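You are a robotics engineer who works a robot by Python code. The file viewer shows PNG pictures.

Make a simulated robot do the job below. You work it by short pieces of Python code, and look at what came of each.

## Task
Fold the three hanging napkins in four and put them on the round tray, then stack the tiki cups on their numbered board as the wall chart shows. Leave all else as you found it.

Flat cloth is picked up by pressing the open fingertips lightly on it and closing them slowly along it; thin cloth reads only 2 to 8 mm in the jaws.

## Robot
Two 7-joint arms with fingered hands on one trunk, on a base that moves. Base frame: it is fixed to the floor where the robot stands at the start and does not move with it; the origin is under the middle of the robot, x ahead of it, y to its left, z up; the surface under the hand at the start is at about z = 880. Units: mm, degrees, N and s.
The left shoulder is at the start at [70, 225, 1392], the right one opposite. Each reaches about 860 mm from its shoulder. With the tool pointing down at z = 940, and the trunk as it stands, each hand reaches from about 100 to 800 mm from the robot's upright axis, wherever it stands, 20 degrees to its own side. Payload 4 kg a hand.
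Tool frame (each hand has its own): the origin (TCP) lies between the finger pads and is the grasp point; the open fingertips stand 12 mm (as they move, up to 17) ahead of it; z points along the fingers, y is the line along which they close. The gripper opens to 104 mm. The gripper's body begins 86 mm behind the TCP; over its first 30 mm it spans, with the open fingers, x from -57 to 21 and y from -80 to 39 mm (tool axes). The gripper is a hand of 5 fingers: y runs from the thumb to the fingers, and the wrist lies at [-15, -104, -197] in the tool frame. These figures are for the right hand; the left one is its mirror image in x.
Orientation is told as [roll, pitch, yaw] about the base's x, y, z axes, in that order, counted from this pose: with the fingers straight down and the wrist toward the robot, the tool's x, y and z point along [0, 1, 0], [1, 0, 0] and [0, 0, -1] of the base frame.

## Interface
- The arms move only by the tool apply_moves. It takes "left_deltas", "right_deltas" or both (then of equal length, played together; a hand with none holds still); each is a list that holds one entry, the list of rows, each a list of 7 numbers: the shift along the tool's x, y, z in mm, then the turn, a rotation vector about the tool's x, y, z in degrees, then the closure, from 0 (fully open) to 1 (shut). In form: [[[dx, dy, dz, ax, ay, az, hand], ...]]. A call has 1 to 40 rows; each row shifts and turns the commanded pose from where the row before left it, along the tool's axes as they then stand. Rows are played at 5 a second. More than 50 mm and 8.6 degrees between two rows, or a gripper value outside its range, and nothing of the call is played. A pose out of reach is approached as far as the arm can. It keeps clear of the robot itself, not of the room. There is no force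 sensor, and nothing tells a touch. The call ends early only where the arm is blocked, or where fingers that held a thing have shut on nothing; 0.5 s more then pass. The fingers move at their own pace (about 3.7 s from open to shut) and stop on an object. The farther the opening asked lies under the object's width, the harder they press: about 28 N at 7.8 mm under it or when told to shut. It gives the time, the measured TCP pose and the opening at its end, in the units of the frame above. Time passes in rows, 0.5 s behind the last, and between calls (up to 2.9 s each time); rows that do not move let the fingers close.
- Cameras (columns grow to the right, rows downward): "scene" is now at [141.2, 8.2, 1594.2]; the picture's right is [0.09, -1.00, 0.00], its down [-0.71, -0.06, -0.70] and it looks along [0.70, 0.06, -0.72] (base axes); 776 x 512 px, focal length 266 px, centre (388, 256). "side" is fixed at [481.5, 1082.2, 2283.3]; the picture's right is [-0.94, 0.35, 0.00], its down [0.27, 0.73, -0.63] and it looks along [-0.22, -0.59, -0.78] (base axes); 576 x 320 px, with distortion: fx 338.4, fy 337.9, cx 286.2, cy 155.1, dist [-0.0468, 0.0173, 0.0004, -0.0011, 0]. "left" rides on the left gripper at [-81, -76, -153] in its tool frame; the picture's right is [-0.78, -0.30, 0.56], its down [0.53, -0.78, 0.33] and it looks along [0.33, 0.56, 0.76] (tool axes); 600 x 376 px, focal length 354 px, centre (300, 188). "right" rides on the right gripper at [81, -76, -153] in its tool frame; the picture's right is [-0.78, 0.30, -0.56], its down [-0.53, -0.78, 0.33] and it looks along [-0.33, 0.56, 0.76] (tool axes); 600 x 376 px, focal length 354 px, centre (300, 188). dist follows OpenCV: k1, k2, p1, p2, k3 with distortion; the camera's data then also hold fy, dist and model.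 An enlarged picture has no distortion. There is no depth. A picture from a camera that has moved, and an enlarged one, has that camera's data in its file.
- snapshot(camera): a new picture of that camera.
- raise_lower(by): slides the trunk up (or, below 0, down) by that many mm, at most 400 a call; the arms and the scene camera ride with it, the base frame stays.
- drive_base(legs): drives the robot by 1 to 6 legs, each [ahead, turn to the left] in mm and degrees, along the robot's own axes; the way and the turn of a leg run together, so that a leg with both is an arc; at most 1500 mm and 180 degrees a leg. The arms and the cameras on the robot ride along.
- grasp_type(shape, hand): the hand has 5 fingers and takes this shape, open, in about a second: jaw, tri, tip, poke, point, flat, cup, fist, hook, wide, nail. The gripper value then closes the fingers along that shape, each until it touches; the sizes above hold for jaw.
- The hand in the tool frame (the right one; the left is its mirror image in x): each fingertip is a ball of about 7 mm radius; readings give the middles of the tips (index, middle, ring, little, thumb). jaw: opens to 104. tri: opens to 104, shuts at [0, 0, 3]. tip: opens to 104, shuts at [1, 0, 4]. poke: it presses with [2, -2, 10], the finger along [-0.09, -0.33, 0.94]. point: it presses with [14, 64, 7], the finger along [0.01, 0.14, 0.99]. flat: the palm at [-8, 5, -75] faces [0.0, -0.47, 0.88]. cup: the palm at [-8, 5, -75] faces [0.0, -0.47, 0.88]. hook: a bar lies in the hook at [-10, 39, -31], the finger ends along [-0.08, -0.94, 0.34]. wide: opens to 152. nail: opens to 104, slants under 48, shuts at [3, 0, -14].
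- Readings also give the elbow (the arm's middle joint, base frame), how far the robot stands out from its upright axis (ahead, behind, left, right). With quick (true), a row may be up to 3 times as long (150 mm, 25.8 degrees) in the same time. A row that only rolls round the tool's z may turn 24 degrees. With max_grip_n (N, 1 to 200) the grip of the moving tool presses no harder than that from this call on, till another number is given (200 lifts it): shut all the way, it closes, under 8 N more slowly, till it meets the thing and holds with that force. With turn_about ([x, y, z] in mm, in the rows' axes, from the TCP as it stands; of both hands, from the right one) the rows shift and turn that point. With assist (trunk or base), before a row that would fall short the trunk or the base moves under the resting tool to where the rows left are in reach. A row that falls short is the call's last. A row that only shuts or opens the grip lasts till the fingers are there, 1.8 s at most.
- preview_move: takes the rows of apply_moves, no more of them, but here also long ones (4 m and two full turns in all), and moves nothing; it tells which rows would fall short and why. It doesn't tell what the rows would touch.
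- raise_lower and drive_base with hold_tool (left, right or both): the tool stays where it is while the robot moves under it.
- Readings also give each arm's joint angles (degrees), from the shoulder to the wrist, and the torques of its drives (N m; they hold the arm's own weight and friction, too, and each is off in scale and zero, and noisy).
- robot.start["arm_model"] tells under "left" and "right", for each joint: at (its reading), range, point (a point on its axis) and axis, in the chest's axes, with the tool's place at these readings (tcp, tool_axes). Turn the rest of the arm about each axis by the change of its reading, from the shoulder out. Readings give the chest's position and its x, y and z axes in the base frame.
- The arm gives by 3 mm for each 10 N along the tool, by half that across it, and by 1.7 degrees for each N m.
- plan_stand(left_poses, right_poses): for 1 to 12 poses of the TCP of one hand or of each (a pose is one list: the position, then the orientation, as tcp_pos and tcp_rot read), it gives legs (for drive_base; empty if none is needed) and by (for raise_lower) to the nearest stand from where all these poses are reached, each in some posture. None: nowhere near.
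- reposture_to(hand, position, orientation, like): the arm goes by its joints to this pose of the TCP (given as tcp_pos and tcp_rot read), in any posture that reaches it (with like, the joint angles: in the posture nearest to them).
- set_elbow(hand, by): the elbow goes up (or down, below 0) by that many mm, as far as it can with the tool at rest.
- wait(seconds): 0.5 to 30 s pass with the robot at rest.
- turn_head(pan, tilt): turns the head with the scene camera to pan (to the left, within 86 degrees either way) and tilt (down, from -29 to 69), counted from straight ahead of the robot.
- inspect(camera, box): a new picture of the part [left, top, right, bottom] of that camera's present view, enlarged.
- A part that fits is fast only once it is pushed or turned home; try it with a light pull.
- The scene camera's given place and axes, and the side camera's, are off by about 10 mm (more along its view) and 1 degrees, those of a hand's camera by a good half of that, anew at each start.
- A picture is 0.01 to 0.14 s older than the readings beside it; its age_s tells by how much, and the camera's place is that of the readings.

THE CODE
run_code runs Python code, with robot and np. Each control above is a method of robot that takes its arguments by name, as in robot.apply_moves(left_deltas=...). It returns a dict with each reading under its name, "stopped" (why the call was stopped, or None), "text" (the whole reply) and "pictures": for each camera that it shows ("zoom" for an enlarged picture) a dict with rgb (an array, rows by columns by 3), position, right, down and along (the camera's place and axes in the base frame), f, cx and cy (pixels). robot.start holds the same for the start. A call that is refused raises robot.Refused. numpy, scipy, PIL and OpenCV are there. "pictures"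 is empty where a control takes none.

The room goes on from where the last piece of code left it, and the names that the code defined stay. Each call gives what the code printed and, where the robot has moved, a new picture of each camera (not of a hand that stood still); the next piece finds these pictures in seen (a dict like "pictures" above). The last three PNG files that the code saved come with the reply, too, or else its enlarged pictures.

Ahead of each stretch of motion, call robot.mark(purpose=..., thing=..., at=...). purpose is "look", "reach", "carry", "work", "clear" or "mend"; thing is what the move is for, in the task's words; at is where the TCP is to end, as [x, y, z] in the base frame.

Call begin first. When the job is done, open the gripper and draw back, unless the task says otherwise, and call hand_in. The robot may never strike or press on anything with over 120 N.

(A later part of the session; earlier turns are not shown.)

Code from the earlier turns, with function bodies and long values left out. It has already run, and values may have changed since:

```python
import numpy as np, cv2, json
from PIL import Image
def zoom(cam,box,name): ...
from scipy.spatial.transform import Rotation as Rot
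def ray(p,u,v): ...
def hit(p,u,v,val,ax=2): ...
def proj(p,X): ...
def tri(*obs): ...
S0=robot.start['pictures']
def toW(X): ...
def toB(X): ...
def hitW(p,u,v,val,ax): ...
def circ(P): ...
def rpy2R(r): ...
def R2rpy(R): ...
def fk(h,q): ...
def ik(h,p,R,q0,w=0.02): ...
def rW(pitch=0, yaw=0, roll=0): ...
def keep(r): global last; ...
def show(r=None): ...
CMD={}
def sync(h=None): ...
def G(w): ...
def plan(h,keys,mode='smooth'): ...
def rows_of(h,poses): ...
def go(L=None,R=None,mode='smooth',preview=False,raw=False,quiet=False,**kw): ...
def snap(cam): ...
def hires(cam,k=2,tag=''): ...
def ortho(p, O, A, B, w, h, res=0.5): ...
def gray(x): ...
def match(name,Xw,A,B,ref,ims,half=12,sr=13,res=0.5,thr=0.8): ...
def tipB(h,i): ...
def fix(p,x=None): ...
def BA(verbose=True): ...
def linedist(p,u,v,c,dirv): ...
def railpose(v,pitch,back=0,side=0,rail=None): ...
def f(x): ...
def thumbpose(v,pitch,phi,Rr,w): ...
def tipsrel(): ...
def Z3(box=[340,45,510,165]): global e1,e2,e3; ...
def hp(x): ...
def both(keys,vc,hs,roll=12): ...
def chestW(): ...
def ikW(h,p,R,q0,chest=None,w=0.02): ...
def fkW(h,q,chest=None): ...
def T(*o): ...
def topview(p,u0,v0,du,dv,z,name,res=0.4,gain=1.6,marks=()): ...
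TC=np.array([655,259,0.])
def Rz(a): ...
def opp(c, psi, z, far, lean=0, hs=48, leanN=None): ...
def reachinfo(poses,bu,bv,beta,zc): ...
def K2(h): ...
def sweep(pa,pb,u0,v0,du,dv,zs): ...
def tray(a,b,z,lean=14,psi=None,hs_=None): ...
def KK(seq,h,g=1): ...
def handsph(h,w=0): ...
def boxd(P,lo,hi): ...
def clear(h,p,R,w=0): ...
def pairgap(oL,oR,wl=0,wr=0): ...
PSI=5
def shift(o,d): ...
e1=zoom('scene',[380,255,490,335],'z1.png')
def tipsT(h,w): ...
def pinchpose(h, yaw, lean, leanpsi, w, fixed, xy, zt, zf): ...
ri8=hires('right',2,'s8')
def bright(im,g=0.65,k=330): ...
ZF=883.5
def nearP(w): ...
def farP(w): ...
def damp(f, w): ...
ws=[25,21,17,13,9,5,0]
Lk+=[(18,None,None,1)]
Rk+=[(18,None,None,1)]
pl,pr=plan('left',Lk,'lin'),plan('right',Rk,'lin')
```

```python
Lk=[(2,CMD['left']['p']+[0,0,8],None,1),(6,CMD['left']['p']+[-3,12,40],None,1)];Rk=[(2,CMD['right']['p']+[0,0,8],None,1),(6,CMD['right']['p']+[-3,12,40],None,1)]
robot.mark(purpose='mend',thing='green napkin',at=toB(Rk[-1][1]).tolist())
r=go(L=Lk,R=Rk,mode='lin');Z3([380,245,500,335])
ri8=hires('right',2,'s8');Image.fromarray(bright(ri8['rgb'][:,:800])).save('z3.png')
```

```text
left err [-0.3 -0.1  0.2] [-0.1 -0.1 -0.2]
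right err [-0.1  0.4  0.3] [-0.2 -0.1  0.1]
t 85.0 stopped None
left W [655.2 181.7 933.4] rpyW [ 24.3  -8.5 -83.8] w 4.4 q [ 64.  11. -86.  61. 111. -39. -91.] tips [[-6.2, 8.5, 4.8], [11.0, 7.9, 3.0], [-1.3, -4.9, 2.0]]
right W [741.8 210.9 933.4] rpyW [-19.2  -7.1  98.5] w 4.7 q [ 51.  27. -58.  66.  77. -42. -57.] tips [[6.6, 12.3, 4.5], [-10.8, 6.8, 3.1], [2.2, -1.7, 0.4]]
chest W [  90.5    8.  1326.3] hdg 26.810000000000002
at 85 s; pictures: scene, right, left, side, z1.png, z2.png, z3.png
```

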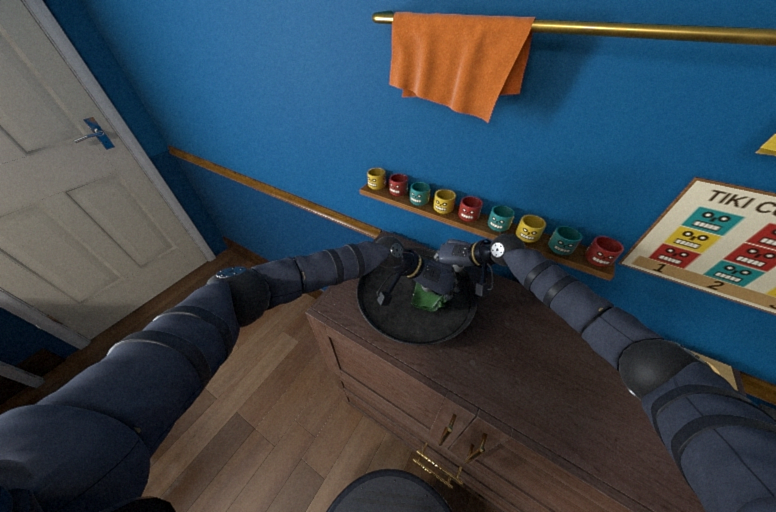

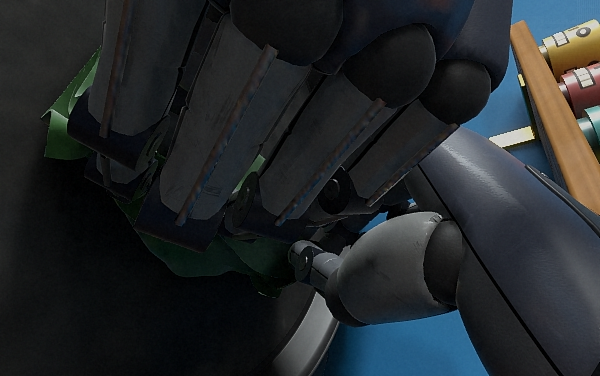

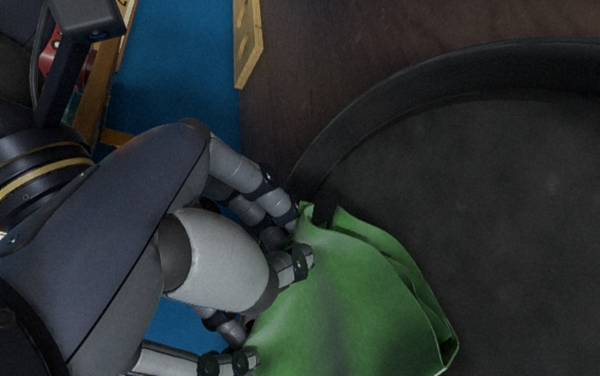

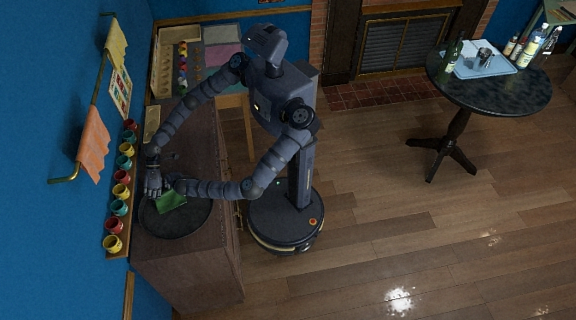

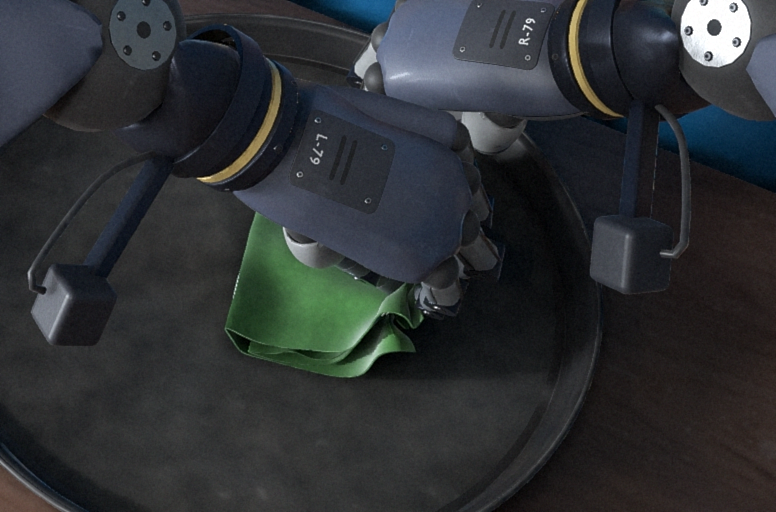

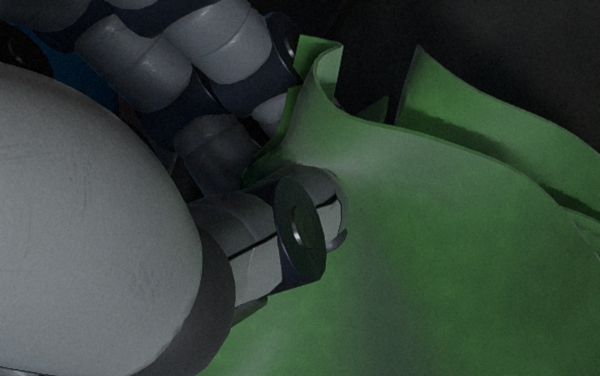

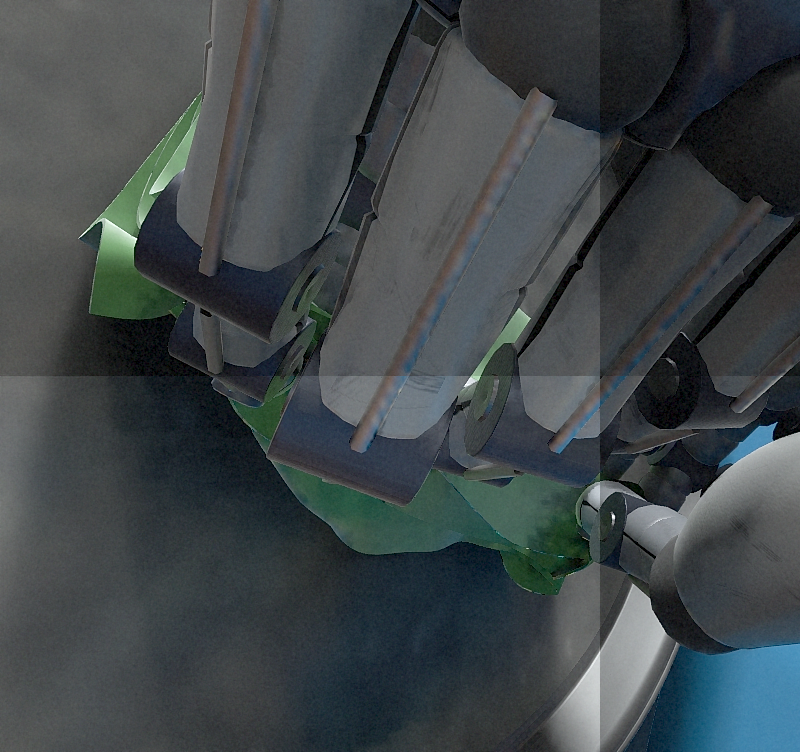

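```python
def mv(h,d,R=None): return (CMD[h]['p']+np.array(d),CMD[h]['R'] if R is None else R)
a=mv('left',[-22,45,55],rW(0,0,0) if False else None);b=mv('right',[-22,45,55])
print(clear('right',*b),pairgap(a,b))
robot.mark(purpose='mend',thing='green napkin',at=toB(b[0]).tolist())
r=go(L=[(6,*a,1)],R=[(6,*b,1)]);Z3([375,235,495,325])
ri8=hires('right',2,'s8');Image.fromarray(bright(ri8['rgb'][:,:800])).save('z3.png')
```

```text
(43, 102, 115) 10
left err [-0.4  0.5  0.2] [-0.1 -0.1 -0.2]
right err [-0.3  0.5  0. ] [-0.2 -0.1  0.1]
t 86.8 stopped None
left W [633.2 227.3 988.4] rpyW [ 24.3  -8.5 -83.8] w 4.4 q [ 69.  21. -86.  73. 112. -42. -86.] tips [[-6.2, 8.5, 4.8], [11.0, 7.9, 3.0], [-1.3, -4.9, 2.0]]
right W [719.6 255.9 988.1] rpyW [-19.2  -7.1  98.5] w 4.7 q [ 56.  25. -61.  72.  70. -46. -44.] tips [[6.6, 12.3, 4.5], [-10.8, 6.8, 3.1], [2.2, -1.7, 0.4]]
chest W [  90.5    7.9 1326.2] hdg 26.810000000000002
at 87 s; pictures: scene, right, left, side, z1.png, z2.png, z3.png
```

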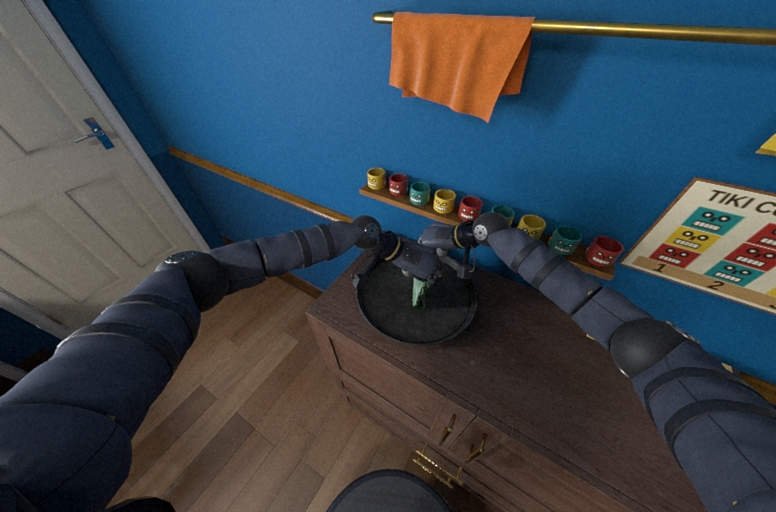

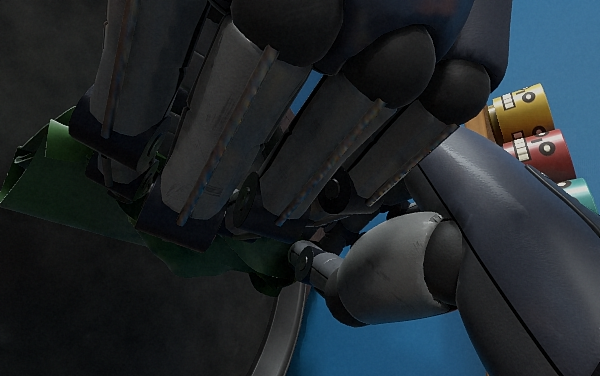

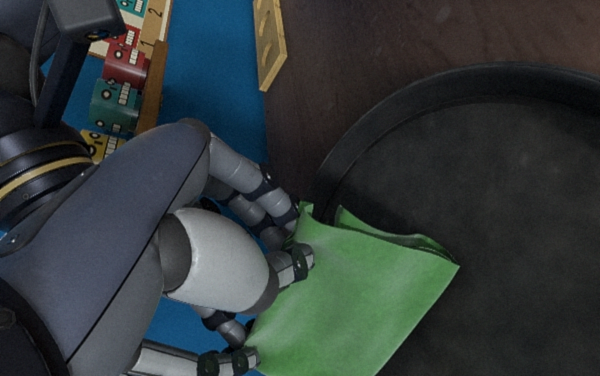

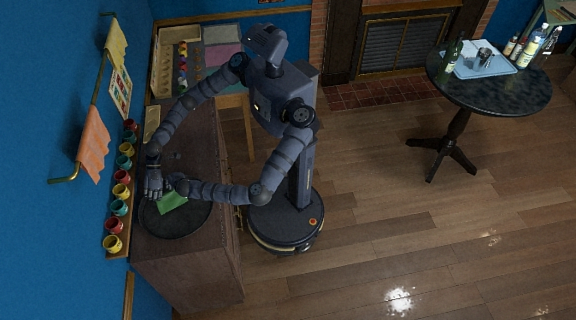

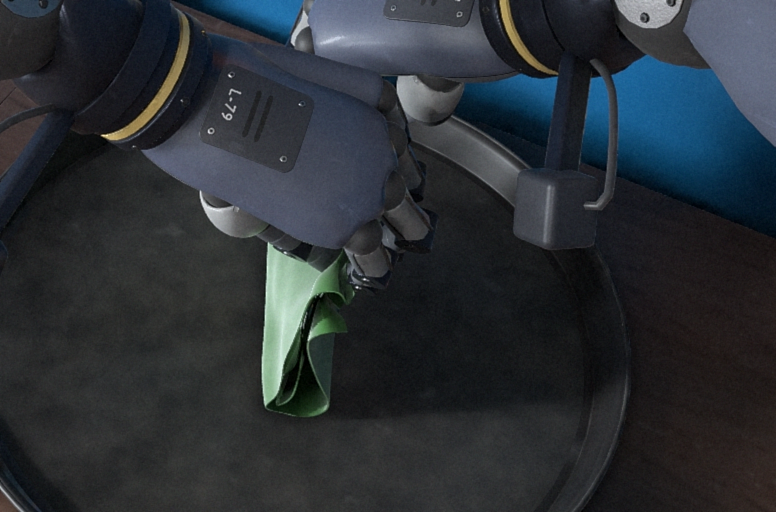

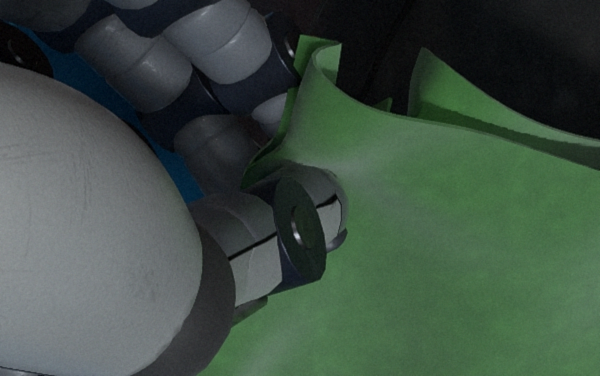

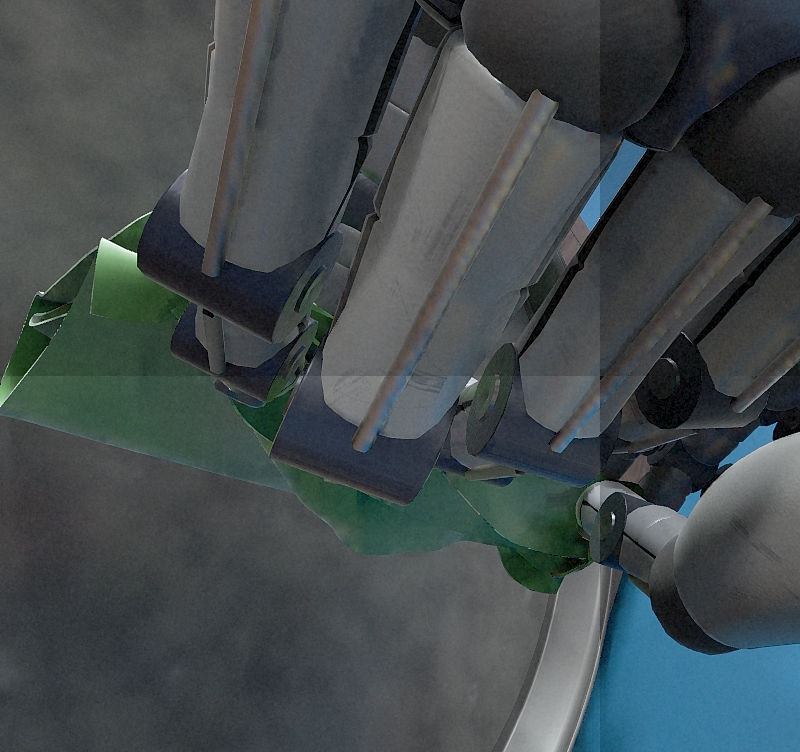

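```python
def rigid(center,dyaw,z):
    pL,pR=CMD['left']['p'],CMD['right']['p'];c=(pL+pR)/2;Q=Rz(dyaw);c2=np.array([center[0],center[1],z])
    return {h:(c2+Q@(CMD[h]['p']-c),Q@CMD[h]['R']) for h in ('left','right')}
def tr(a,b): return TC+Rz(PSI)@[a,b,0]
seq=[(3,rigid(tr(20,-60),-2,1012)),(7,rigid(tr(18,-136),-6,1008)),(9,rigid(tr(18,-126),-6,988)),(13,rigid(tr(18,-88),-6,950)),(17,rigid(tr(18,-45),-6,914)),(20,rigid(tr(18,-22),-6,902))]
print([clear('right',*o['right']) for n,o in seq])
robot.mark(purpose='mend',thing='green napkin',at=toB(seq[-1][1]['right'][0]).tolist())
r=go(L=KK(seq,'left'),R=KK(seq,'right'));Z3([375,245,495,335])
ri8=hires('right',2,'s8');Image.fromarray(bright(ri8['rgb'][:,:800])).save('z3.png')
```

```text
[(33, 98, 123), (27, 92, 92), (31, 92, 75), (45, 96, 60), (58, 100, 65), (63, 102, 65)]
left err [-0.7  0.1  0.7] [ 0.  -0.1 -0. ]
right err [-0.3  0.2  1.3] [-0.3 -0.1  0.1]
t 91.4 stopped None
left W [629.7 229.  902.8] rpyW [ 24.4  -8.3 -89.6] w 4.4 q [  59.   15.  -81.   56.  115.  -48. -106.] tips [[-6.2, 8.5, 4.8], [11.0, 7.9, 3.0], [-1.3, -4.9, 2.0]]
right W [719.  248.6 903.2] rpyW [-19.2  -7.   92.5] w 4.7 q [ 49.  21. -61.  64.  63. -37. -42.] tips [[6.6, 12.3, 4.5], [-10.8, 6.8, 3.1], [2.2, -1.7, 0.4]]
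chest W [  89.9    7.6 1327.5] hdg 26.810000000000002
at 91 s; pictures: scene, right, left, side, z1.png, z2.png, z3.png
```

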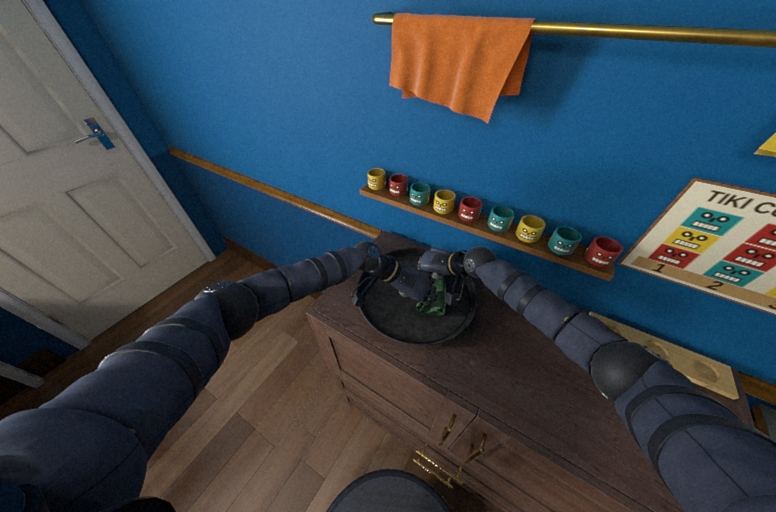

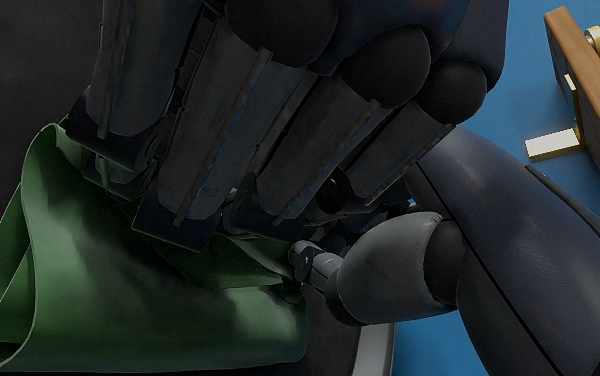

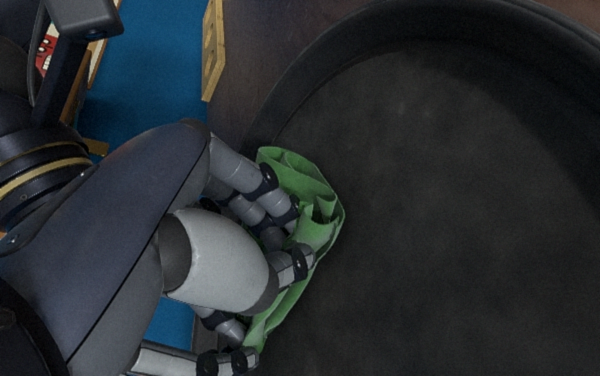

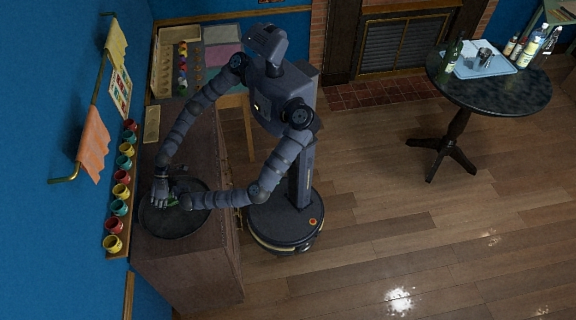

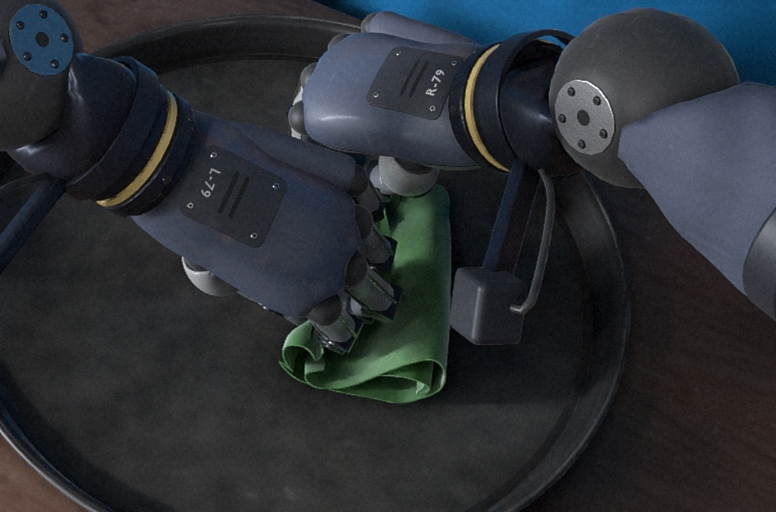

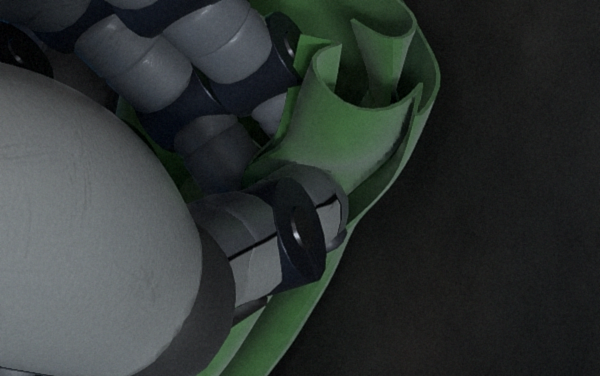

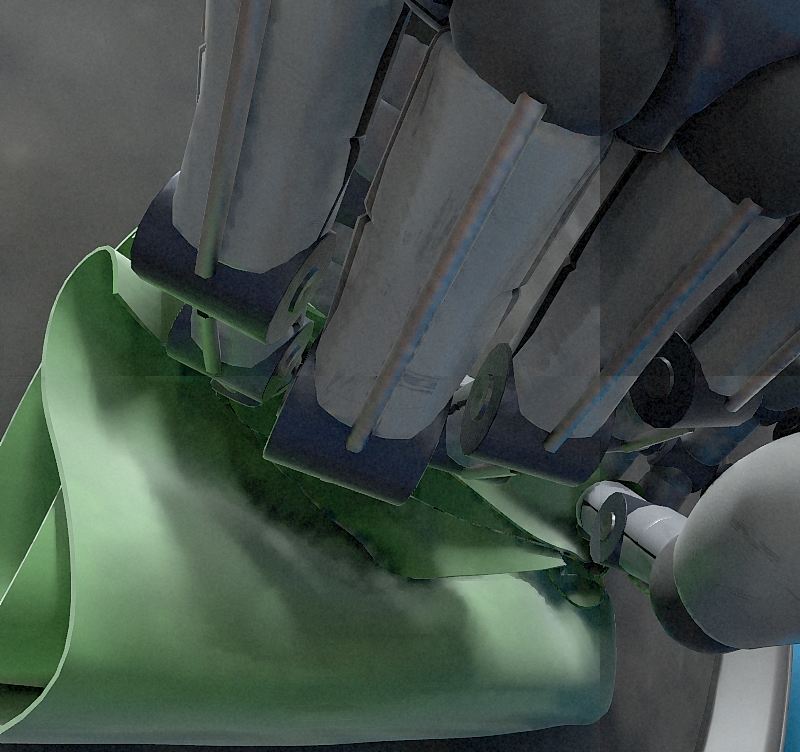

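```python
def ab(X): return (Rz(-PSI)@(np.array(X)-TC)).round(1)
Lp=seen['left'];Lp['cam']='left'
for q in [(438,395),(448,365),(447,190),(405,403),(282,362),(305,385)]: print(q,ab(hitW(fix(e1),*q,892,2)))
print(ab(CMD['left']['p']),ab(CMD['right']['p']))
f1=zoom('scene',[405,285,465,325],'z1.png');f1['cam']='scene'
f2=zoom('left',[240,130,370,290],'z2.png');f2['cam']='left'
f3=zoom('side',[150,178,205,212],'z3.png');f3['cam']='side'
```

```text
(438, 395) [-38.3 -98.3 892. ]
(448, 365) [-19.8 -97.3 892. ]
(447, 190) [ 86.7 -61.7 892. ]
(405, 403) [-49.7 -85.5 892. ]
(282, 362) [-54.7 -23.6 892. ]
(305, 385) [-61.9 -38.7 892. ]
[-27.1 -27.8 902.1] [ 63.1 -16.2 901.9]
at 91 s; pictures: z1.png, z2.png, z3.png
```

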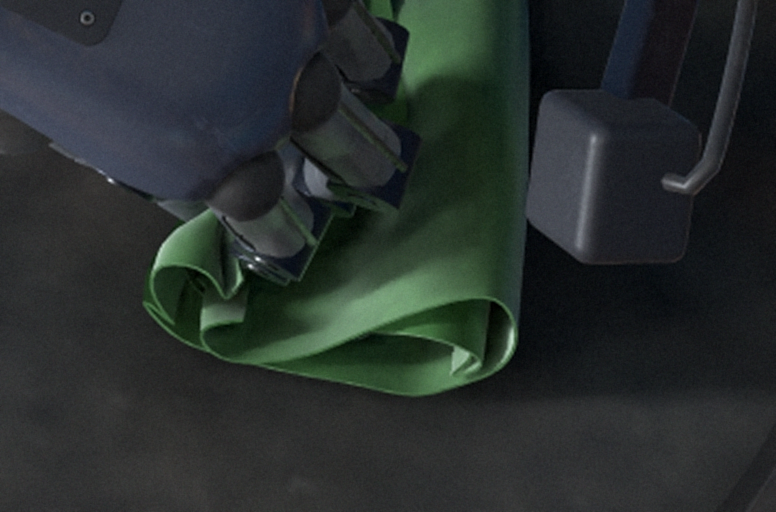

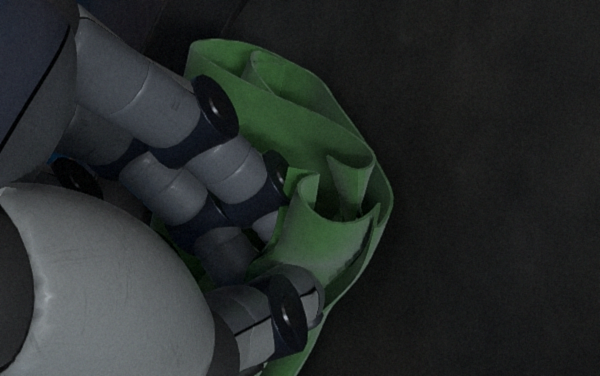

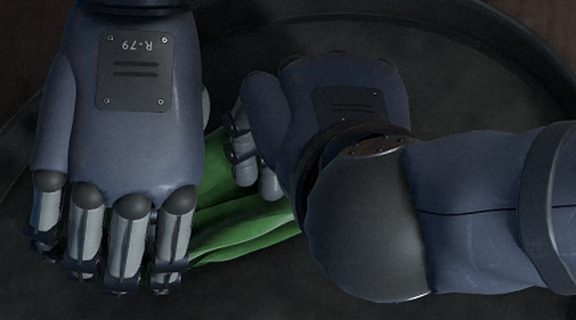

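```python
def rigid2(center,z,tilt,dyaw=0):
    o=rigid(center,dyaw,z);d=Rz(PSI)@[1,0,0];Q=Rot.from_rotvec(-np.radians(tilt)*d).as_matrix()
    return {h:(o[h][0],Q@o[h][1]) for h in o}
o=rigid2(tr(18,-22),902,22);print(o['left'][1][:,2],o['right'][1][:,2],pairgap(o['left'],o['right']))
seq=[(5,rigid2(tr(14,-60),990,5)),(10,rigid2(tr(8,-172),1022,15,-3)),(13,rigid2(tr(8,-172),997,22,-3)),(17,rigid2(tr(12,-112),980,24,-2)),(21,rigid2(tr(17,-66),945,24)),(25,rigid2(tr(18,-22),908,24))]
for n,o in seq: print(n,clear('right',*o['right']),clear('left',*o['left']),pairgap(o['left'],o['right']))
pv=go(L=KK(seq,'left'),R=KK(seq,'right'),preview=True)
```

```text
[ 0.4 -0.5 -0.8] [ 0.4 -0.2 -0.9] 11
5 (41, 102, 109) (130, 194, 111) 11
10 (31, 98, 102) (123, 191, 103) 11
13 (38, 99, 76) (126, 191, 77) 11
17 (47, 100, 76) (132, 192, 75) 11
21 (55, 100, 74) (138, 191, 51) 11
25 (63, 102, 66) (154, 194, 23) 11
rows 25 {'left': (np.float64(30.6), np.float64(2.7)), 'right': (np.float64(32.0), np.float64(2.7))}
every row is in reach
left fingertips at the last pose, as now bent (base frame): [[654.0, 111.0, 908.0], [670.0, 113.0, 914.0], [685.0, 120.0, 921.0], [695.0, 127.0, 936.0], [660.0, 124.0, 904.0]]
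right fingertips at the last pose, as now bent (base frame): [[747.0, 135.0, 899.0], [763.0, 131.0, 907.0], [777.0, 128.0, 916.0], [788.0, 134.0, 931.0], [749.0, 123.0, 908.0]]
at 91 s; pictures: scene, side
```

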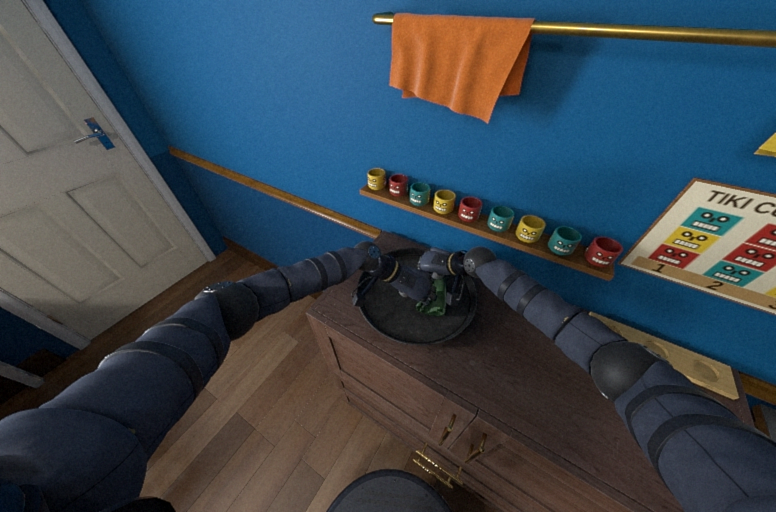

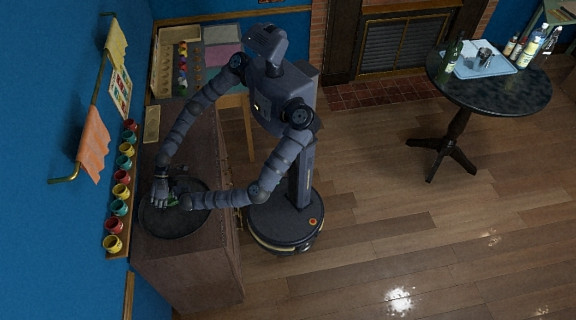

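```python
robot.mark(purpose='mend',thing='green napkin',at=toB(seq[3][1]['right'][0]).tolist())
r=go(L=KK(seq[:4],'left'),R=KK(seq[:4],'right'));Z3([395,240,515,335])
ri8=hires('right',2,'s8');Image.fromarray(bright(ri8['rgb'][:,:800])).save('z3.png')
```

```text
left err [-0.3 -0.1  0. ] [ 0.3 -0.  -0.1]
right err [-0.1  0.5  0.4] [ 0.1 -0.1  0.2]
t 95.3 stopped None
left W [631.7 140.2 980.1] rpyW [ 27.4 -31.9 -92.8] w 4.4 q [  53.   12.  -69.   60.  128.  -52. -112.] tips [[-6.2, 8.5, 4.8], [11.0, 7.9, 3.0], [-1.3, -4.9, 2.0]]
right W [721.4 157.1 980.3] rpyW [-21.2  16.6  90.4] w 4.7 q [ 60.  30. -67.  82.  54. -67. -26.] tips [[6.6, 12.3, 4.5], [-10.8, 7.1, 2.4], [2.2, -1.7, 0.4]]
chest W [  90.7    7.7 1326.1] hdg 26.810000000000002
at 95 s; pictures: scene, right, left, side, z1.png, z2.png, z3.png
```

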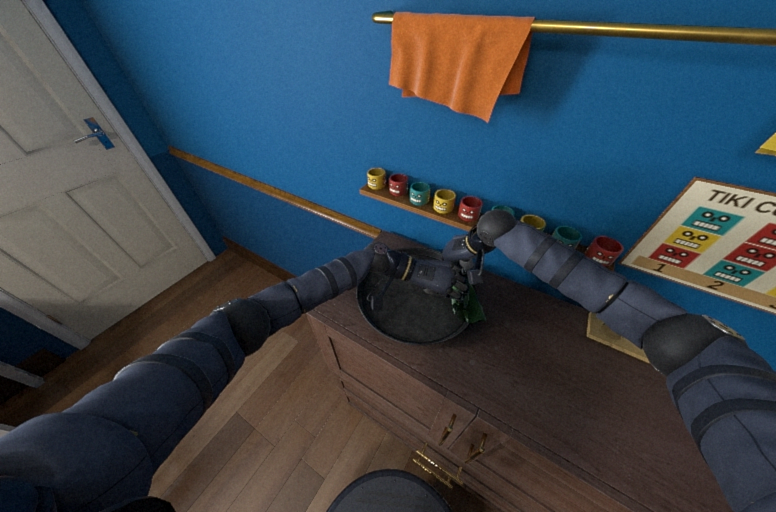

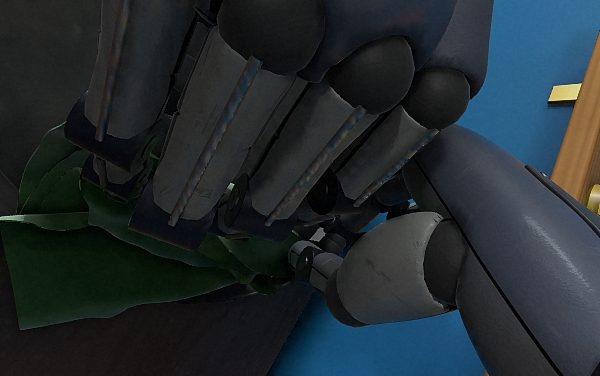

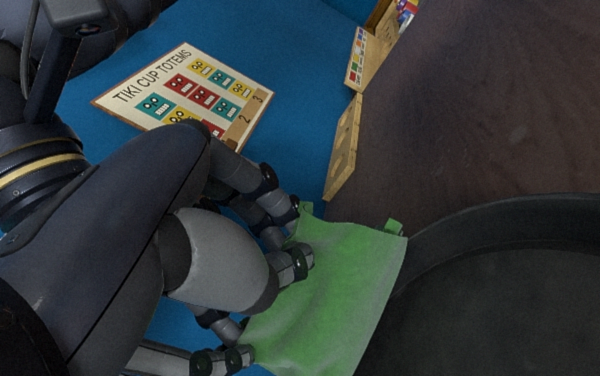

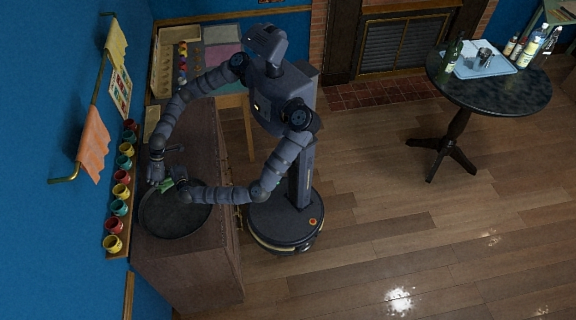

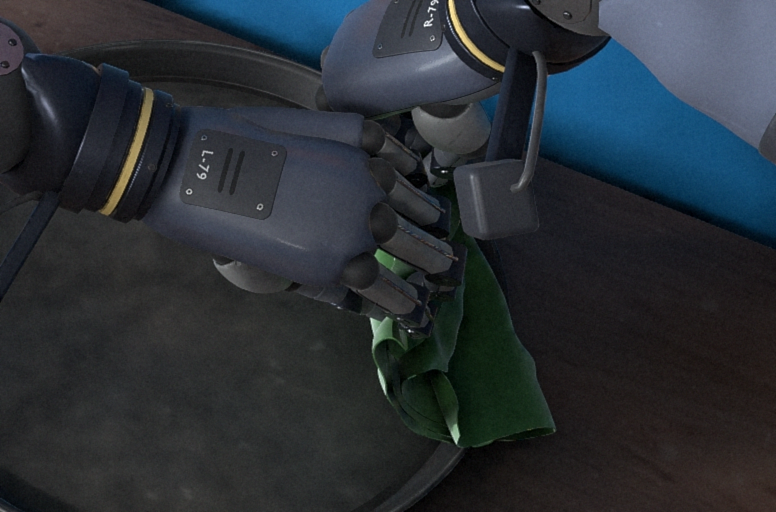

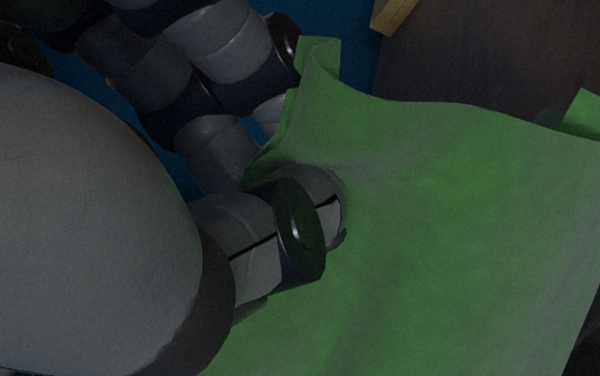

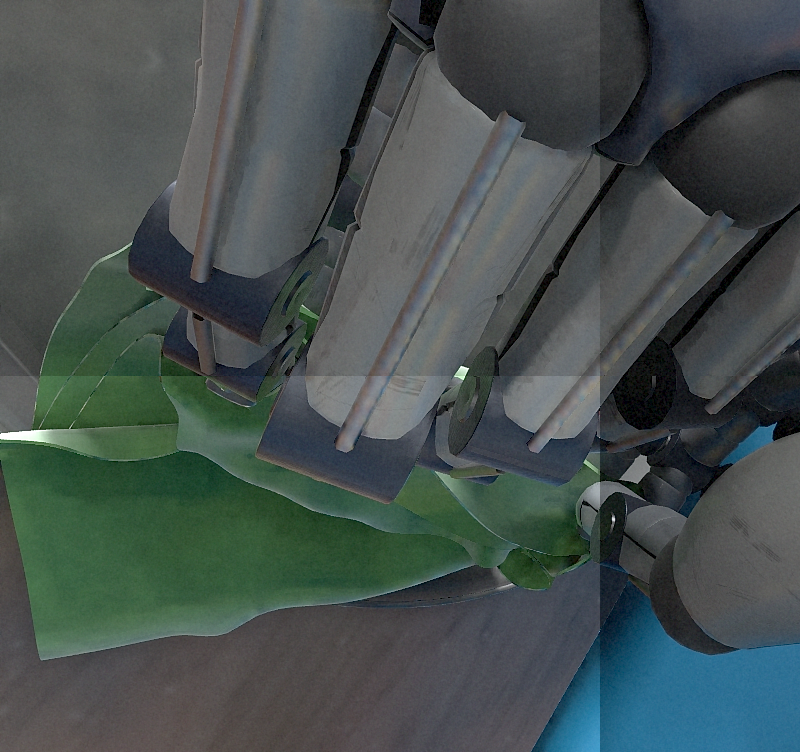

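```python
def atH(p,R,dh):
    # pose that becomes (p,R) after the base turns by -dh
    c=np.array([90.7,7.7,0]);return c+Rz(dh)@(np.array(p,float)-c),Rz(dh)@R
Lf=atH([600,-10,1270],rW(-15,-55,0),26.8);Rf=atH([570,-230,1060],rW(-5,25,40),26.8)
Lk=[(4,*mv('left',[-25,0,75]),1),(7,*mv('left',[-40,25,130],Rz(8)@CMD['left']['R']),1),(16,*Lf,1)]
Rk=[(2,*mv('right',[-12,0,35]),1),(4,*mv('right',[-25,0,75]),G(20)),(7,*mv('right',[-30,-50,105]),G(45)),(16,*Rf,G(50))]
pl,pr=plan('left',Lk),plan('right',Rk)
print([pairgap(x,y,0,40) for x,y in zip(pl,pr)],min(clear('right',y[0],y[1],40)[0] for y in pr))
pv=go(L=Lk,R=Rk,preview=True)
```

```text
[11, 11, 11, 11, 13, 8, 19, 34, 58, 85, 117, 151, 185, 214, 237, 252] 47
rows 16 {'left': (np.float64(23.8), np.float64(7.9)), 'right': (np.float64(24.0), np.float64(12.2))}
every row is in reach
left fingertips at the last pose, as now bent (base frame): [[587.0, 116.0, 1268.0], [596.0, 130.0, 1269.0], [603.0, 146.0, 1271.0], [610.0, 160.0, 1283.0], [578.0, 129.0, 1267.0]]
right fingertips at the last pose, as now bent (base frame): [[622.0, -79.0, 1063.0], [630.0, -93.0, 1052.0], [637.0, -104.0, 1043.0], [652.0, -117.0, 1042.0], [616.0, -93.0, 1061.0]]
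at 95 s; pictures: scene, side
```

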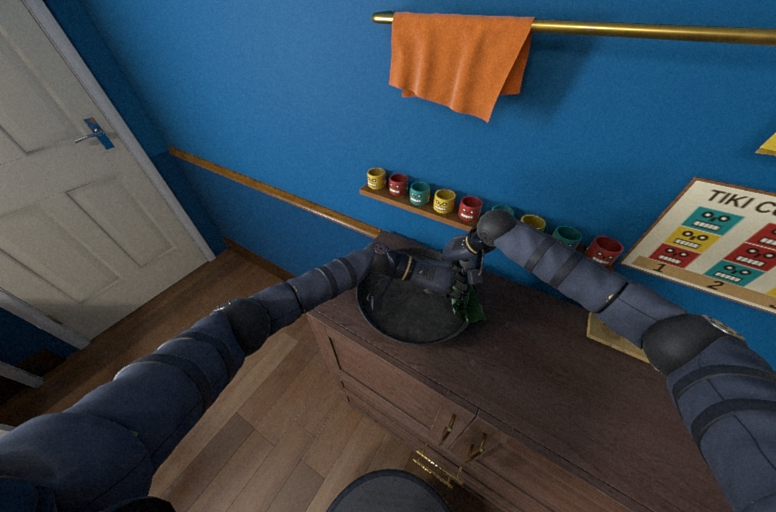

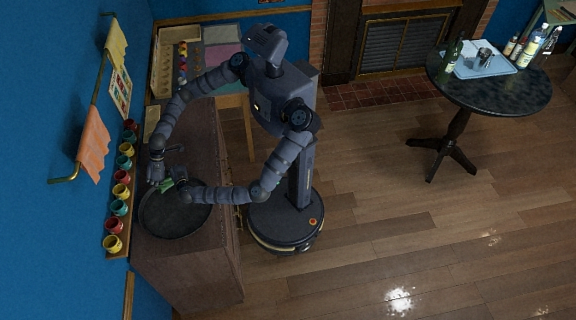

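```python
Lk[-1]=(21,*Lf,1);Rk[-1]=(21,*Rf,G(50))
robot.mark(purpose='mend',thing='green napkin',at=toB(Lf[0]).tolist())
r=go(L=Lk,R=Rk)
if not r['stopped']:
    r=keep(robot.drive_base(legs=[[0,-26.8]]));show()
sync()
e1=zoom('scene',[370,110,560,340],'z1.png');e1['cam']='scene'
```

```text
left err [-0.4  0.4 -0.2] [ 0.  -0.4 -0. ]
right err [0.4 0.1 0. ] [ 0.2 -0.  -0.1]
t 100.1 stopped None
left W [ 552.8  221.9 1269.8] rpyW [  0.2 -15.3 -28.3] w 3.4 q [ 116.   37. -101.  111.   88.  -38.   28.] tips [[-6.2, 8.5, 4.8], [11.0, 7.9, 3.0], [0.4, -4.7, 1.1]]
right W [ 626.1   11.8 1060. ] rpyW [40.1 -5.2 51.7] w 48.9 q [ 28.  69. -39. 103. 115. -46.  -8.] tips [[6.2, 32.2, 5.0], [-11.3, 31.6, 4.1], [0.3, -32.9, 3.2]]
chest W [  90.6    7.6 1326. ] hdg 26.82
t 102.2 stopped None
left W [ 599.6  -14.1 1269.4] rpyW [  0.1 -15.3 -55.7] w 3.4 q [ 116.   36. -101.  111.   88.  -38.   29.] tips [[-6.2, 8.5, 4.8], [11.0, 7.9, 3.0], [0.4, -4.7, 1.1]]
right W [ 568.3 -234.2 1059.6] rpyW [40.  -5.1 24.4] w 48.9 q [ 28.  69. -39. 103. 115. -46.  -7.] tips [[6.2, 32.2, 5.0], [-11.3, 31.6, 4.1], [0.3, -32.9, 3.2]]
chest W [  91.     8.5 1326. ] hdg -0.5700000000000003
at 102 s; pictures: scene, right, left, side, z1.png
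```

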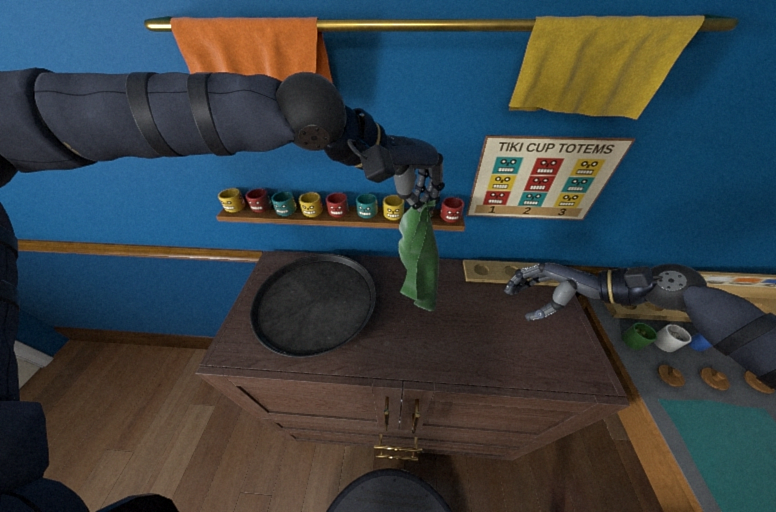

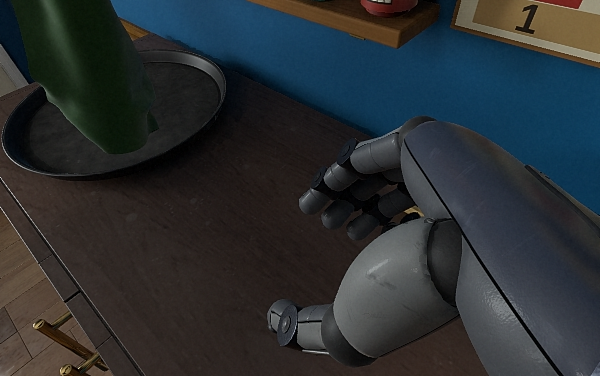

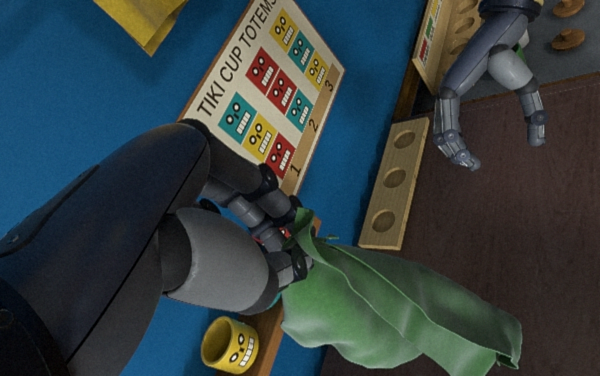

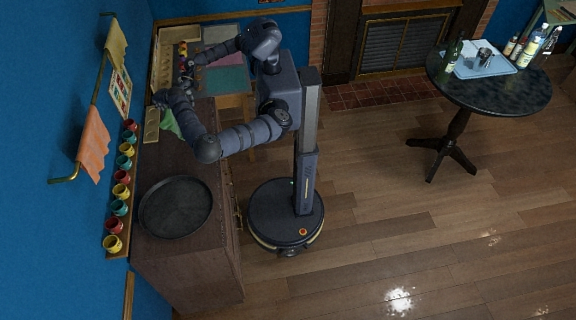

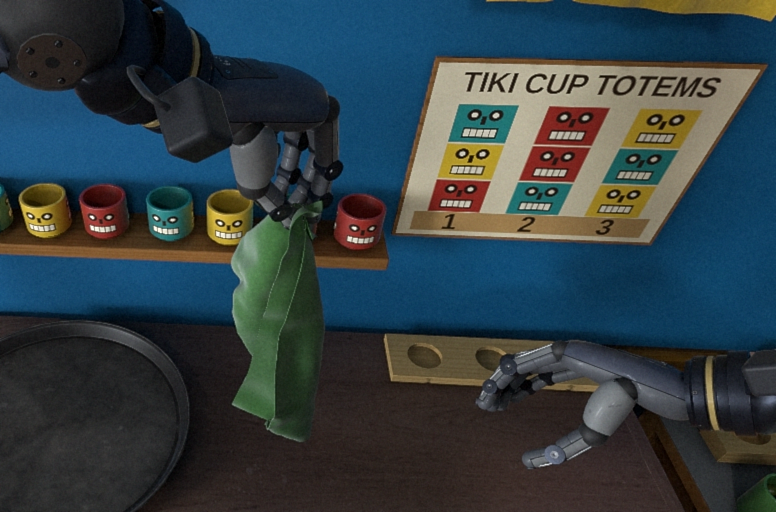

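```python
def zm(cam,box,name=None,br=False,up=1):
    p=robot.inspect(camera=cam,box=box)['pictures']['zoom'];p['cam']=cam
    if name:
        im=bright(p['rgb']) if br else p['rgb']
        im=Image.fromarray(im)
        if up!=1: im=im.resize((int(im.width*up),int(im.height*up)),Image.BICUBIC)
        im.save(name)
    return p
h1=zm('scene',[360,190,480,320],'z1.png',True,1.5)
h2=zm('right',[0,10,220,170],'z2.png',True,1.5)
h3=zm('left',[270,190,540,376],'z3.png',True,1.5)
```

```text
at 107 s; pictures: z1.png, z2.png, z3.png
```

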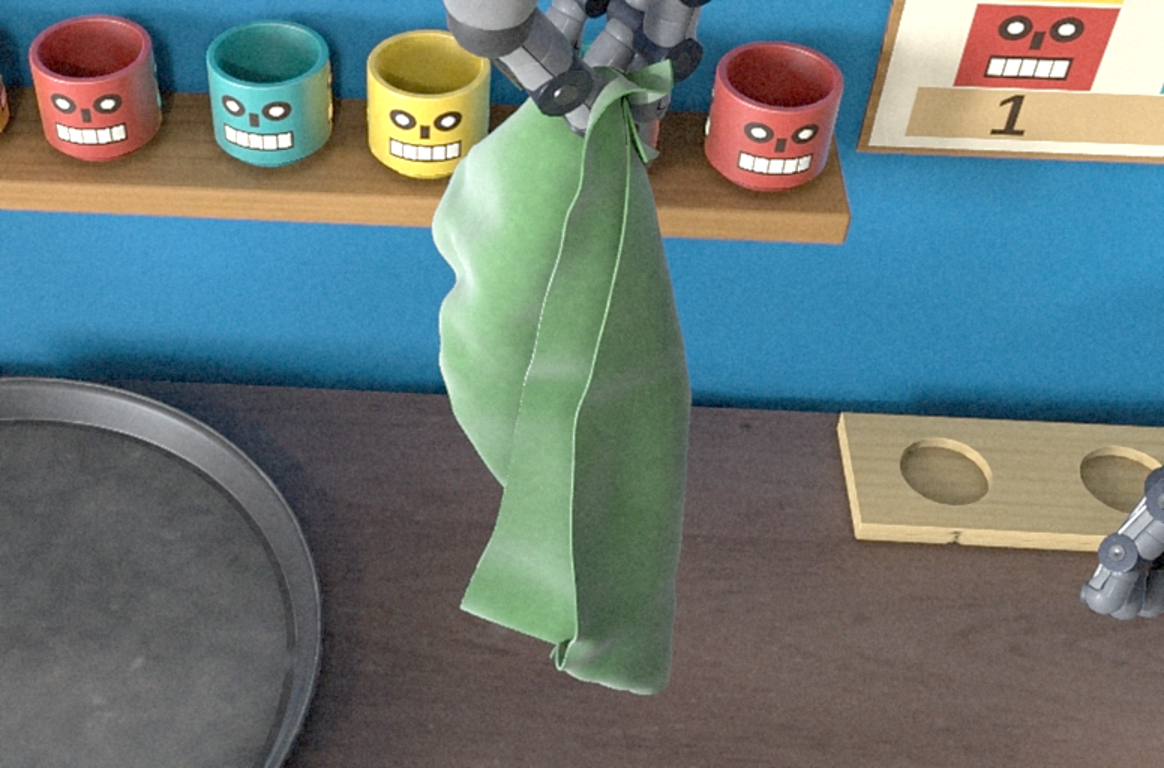

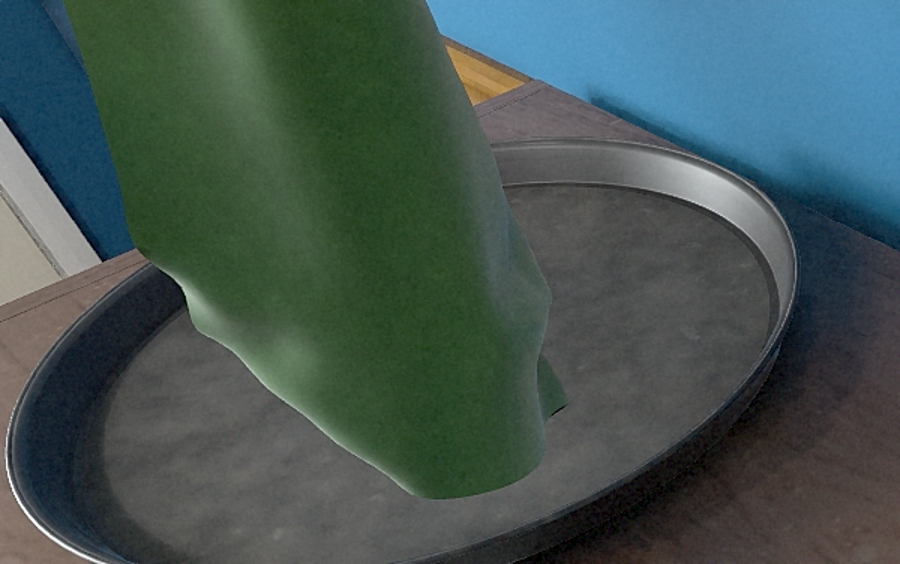

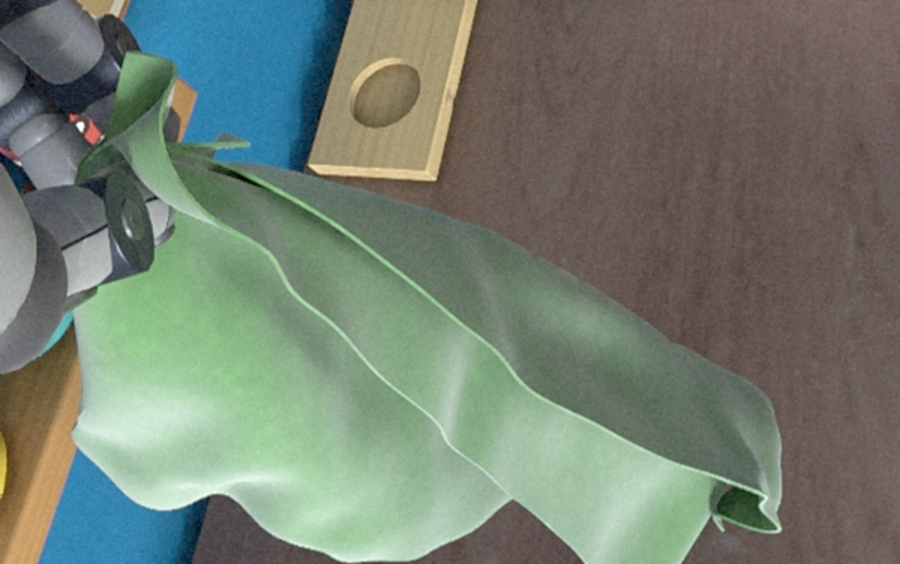

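```python
print(T((h1,308,404),(h2,378,270)))
print('curl',T((h1,375,444),(h3,520,354)),T((h1,369,437),(h3,479,347)))
uv=proj(fix(dict(S0['side'])),toB([600,0,1090]))
h4=zm('side',[uv[0]-40,uv[1]-28,uv[0]+40,uv[1]+28],'z1.png',True,2)
def epi(pa,ua,va,pb,zs):
    return [(z,hitW(fix(pa),ua,va,z,2).round(0).tolist(),proj(fix(pb),toB(hitW(fix(pa),ua,va,z,2))).round(0).tolist()) for z in zs]
print(epi(h1,308,404,h4,[1010,1030,1050,1070]));print(epi(h1,308,404,h2,[1010,1030,1050,1070]));print(epi(h1,308,404,h3,[1010,1030,1050,1070]))
```

```text
(array([616.7,  18.3, 997.2]), [3.7, 3.7])
curl (array([ 536.7,  -15.3, 1080.1]), [2.0, 2.0]) (array([ 555.5,  -15.4, 1059.8]), [0.1, 0.1])
[(1010, [612.0, 19.0, 1010.0], [297.0, 240.0]), (1030, [597.0, 18.0, 1030.0], [309.0, 223.0]), (1050, [582.0, 18.0, 1050.0], [321.0, 205.0]), (1070, [567.0, 18.0, 1070.0], [334.0, 188.0])]
[(1010, [612.0, 19.0, 1010.0], [361.0, 244.0]), (1030, [597.0, 18.0, 1030.0], [313.0, 221.0]), (1050, [582.0, 18.0, 1050.0], [259.0, 195.0]), (1070, [567.0, 18.0, 1070.0], [196.0, 166.0])]
[(1010, [612.0, 19.0, 1010.0], [373.0, 413.0]), (1030, [597.0, 18.0, 1030.0], [389.0, 416.0]), (1050, [582.0, 18.0, 1050.0], [407.0, 419.0]), (1070, [567.0, 18.0, 1070.0], [429.0, 422.0])]
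at 107 s; pictures: z1.png
```

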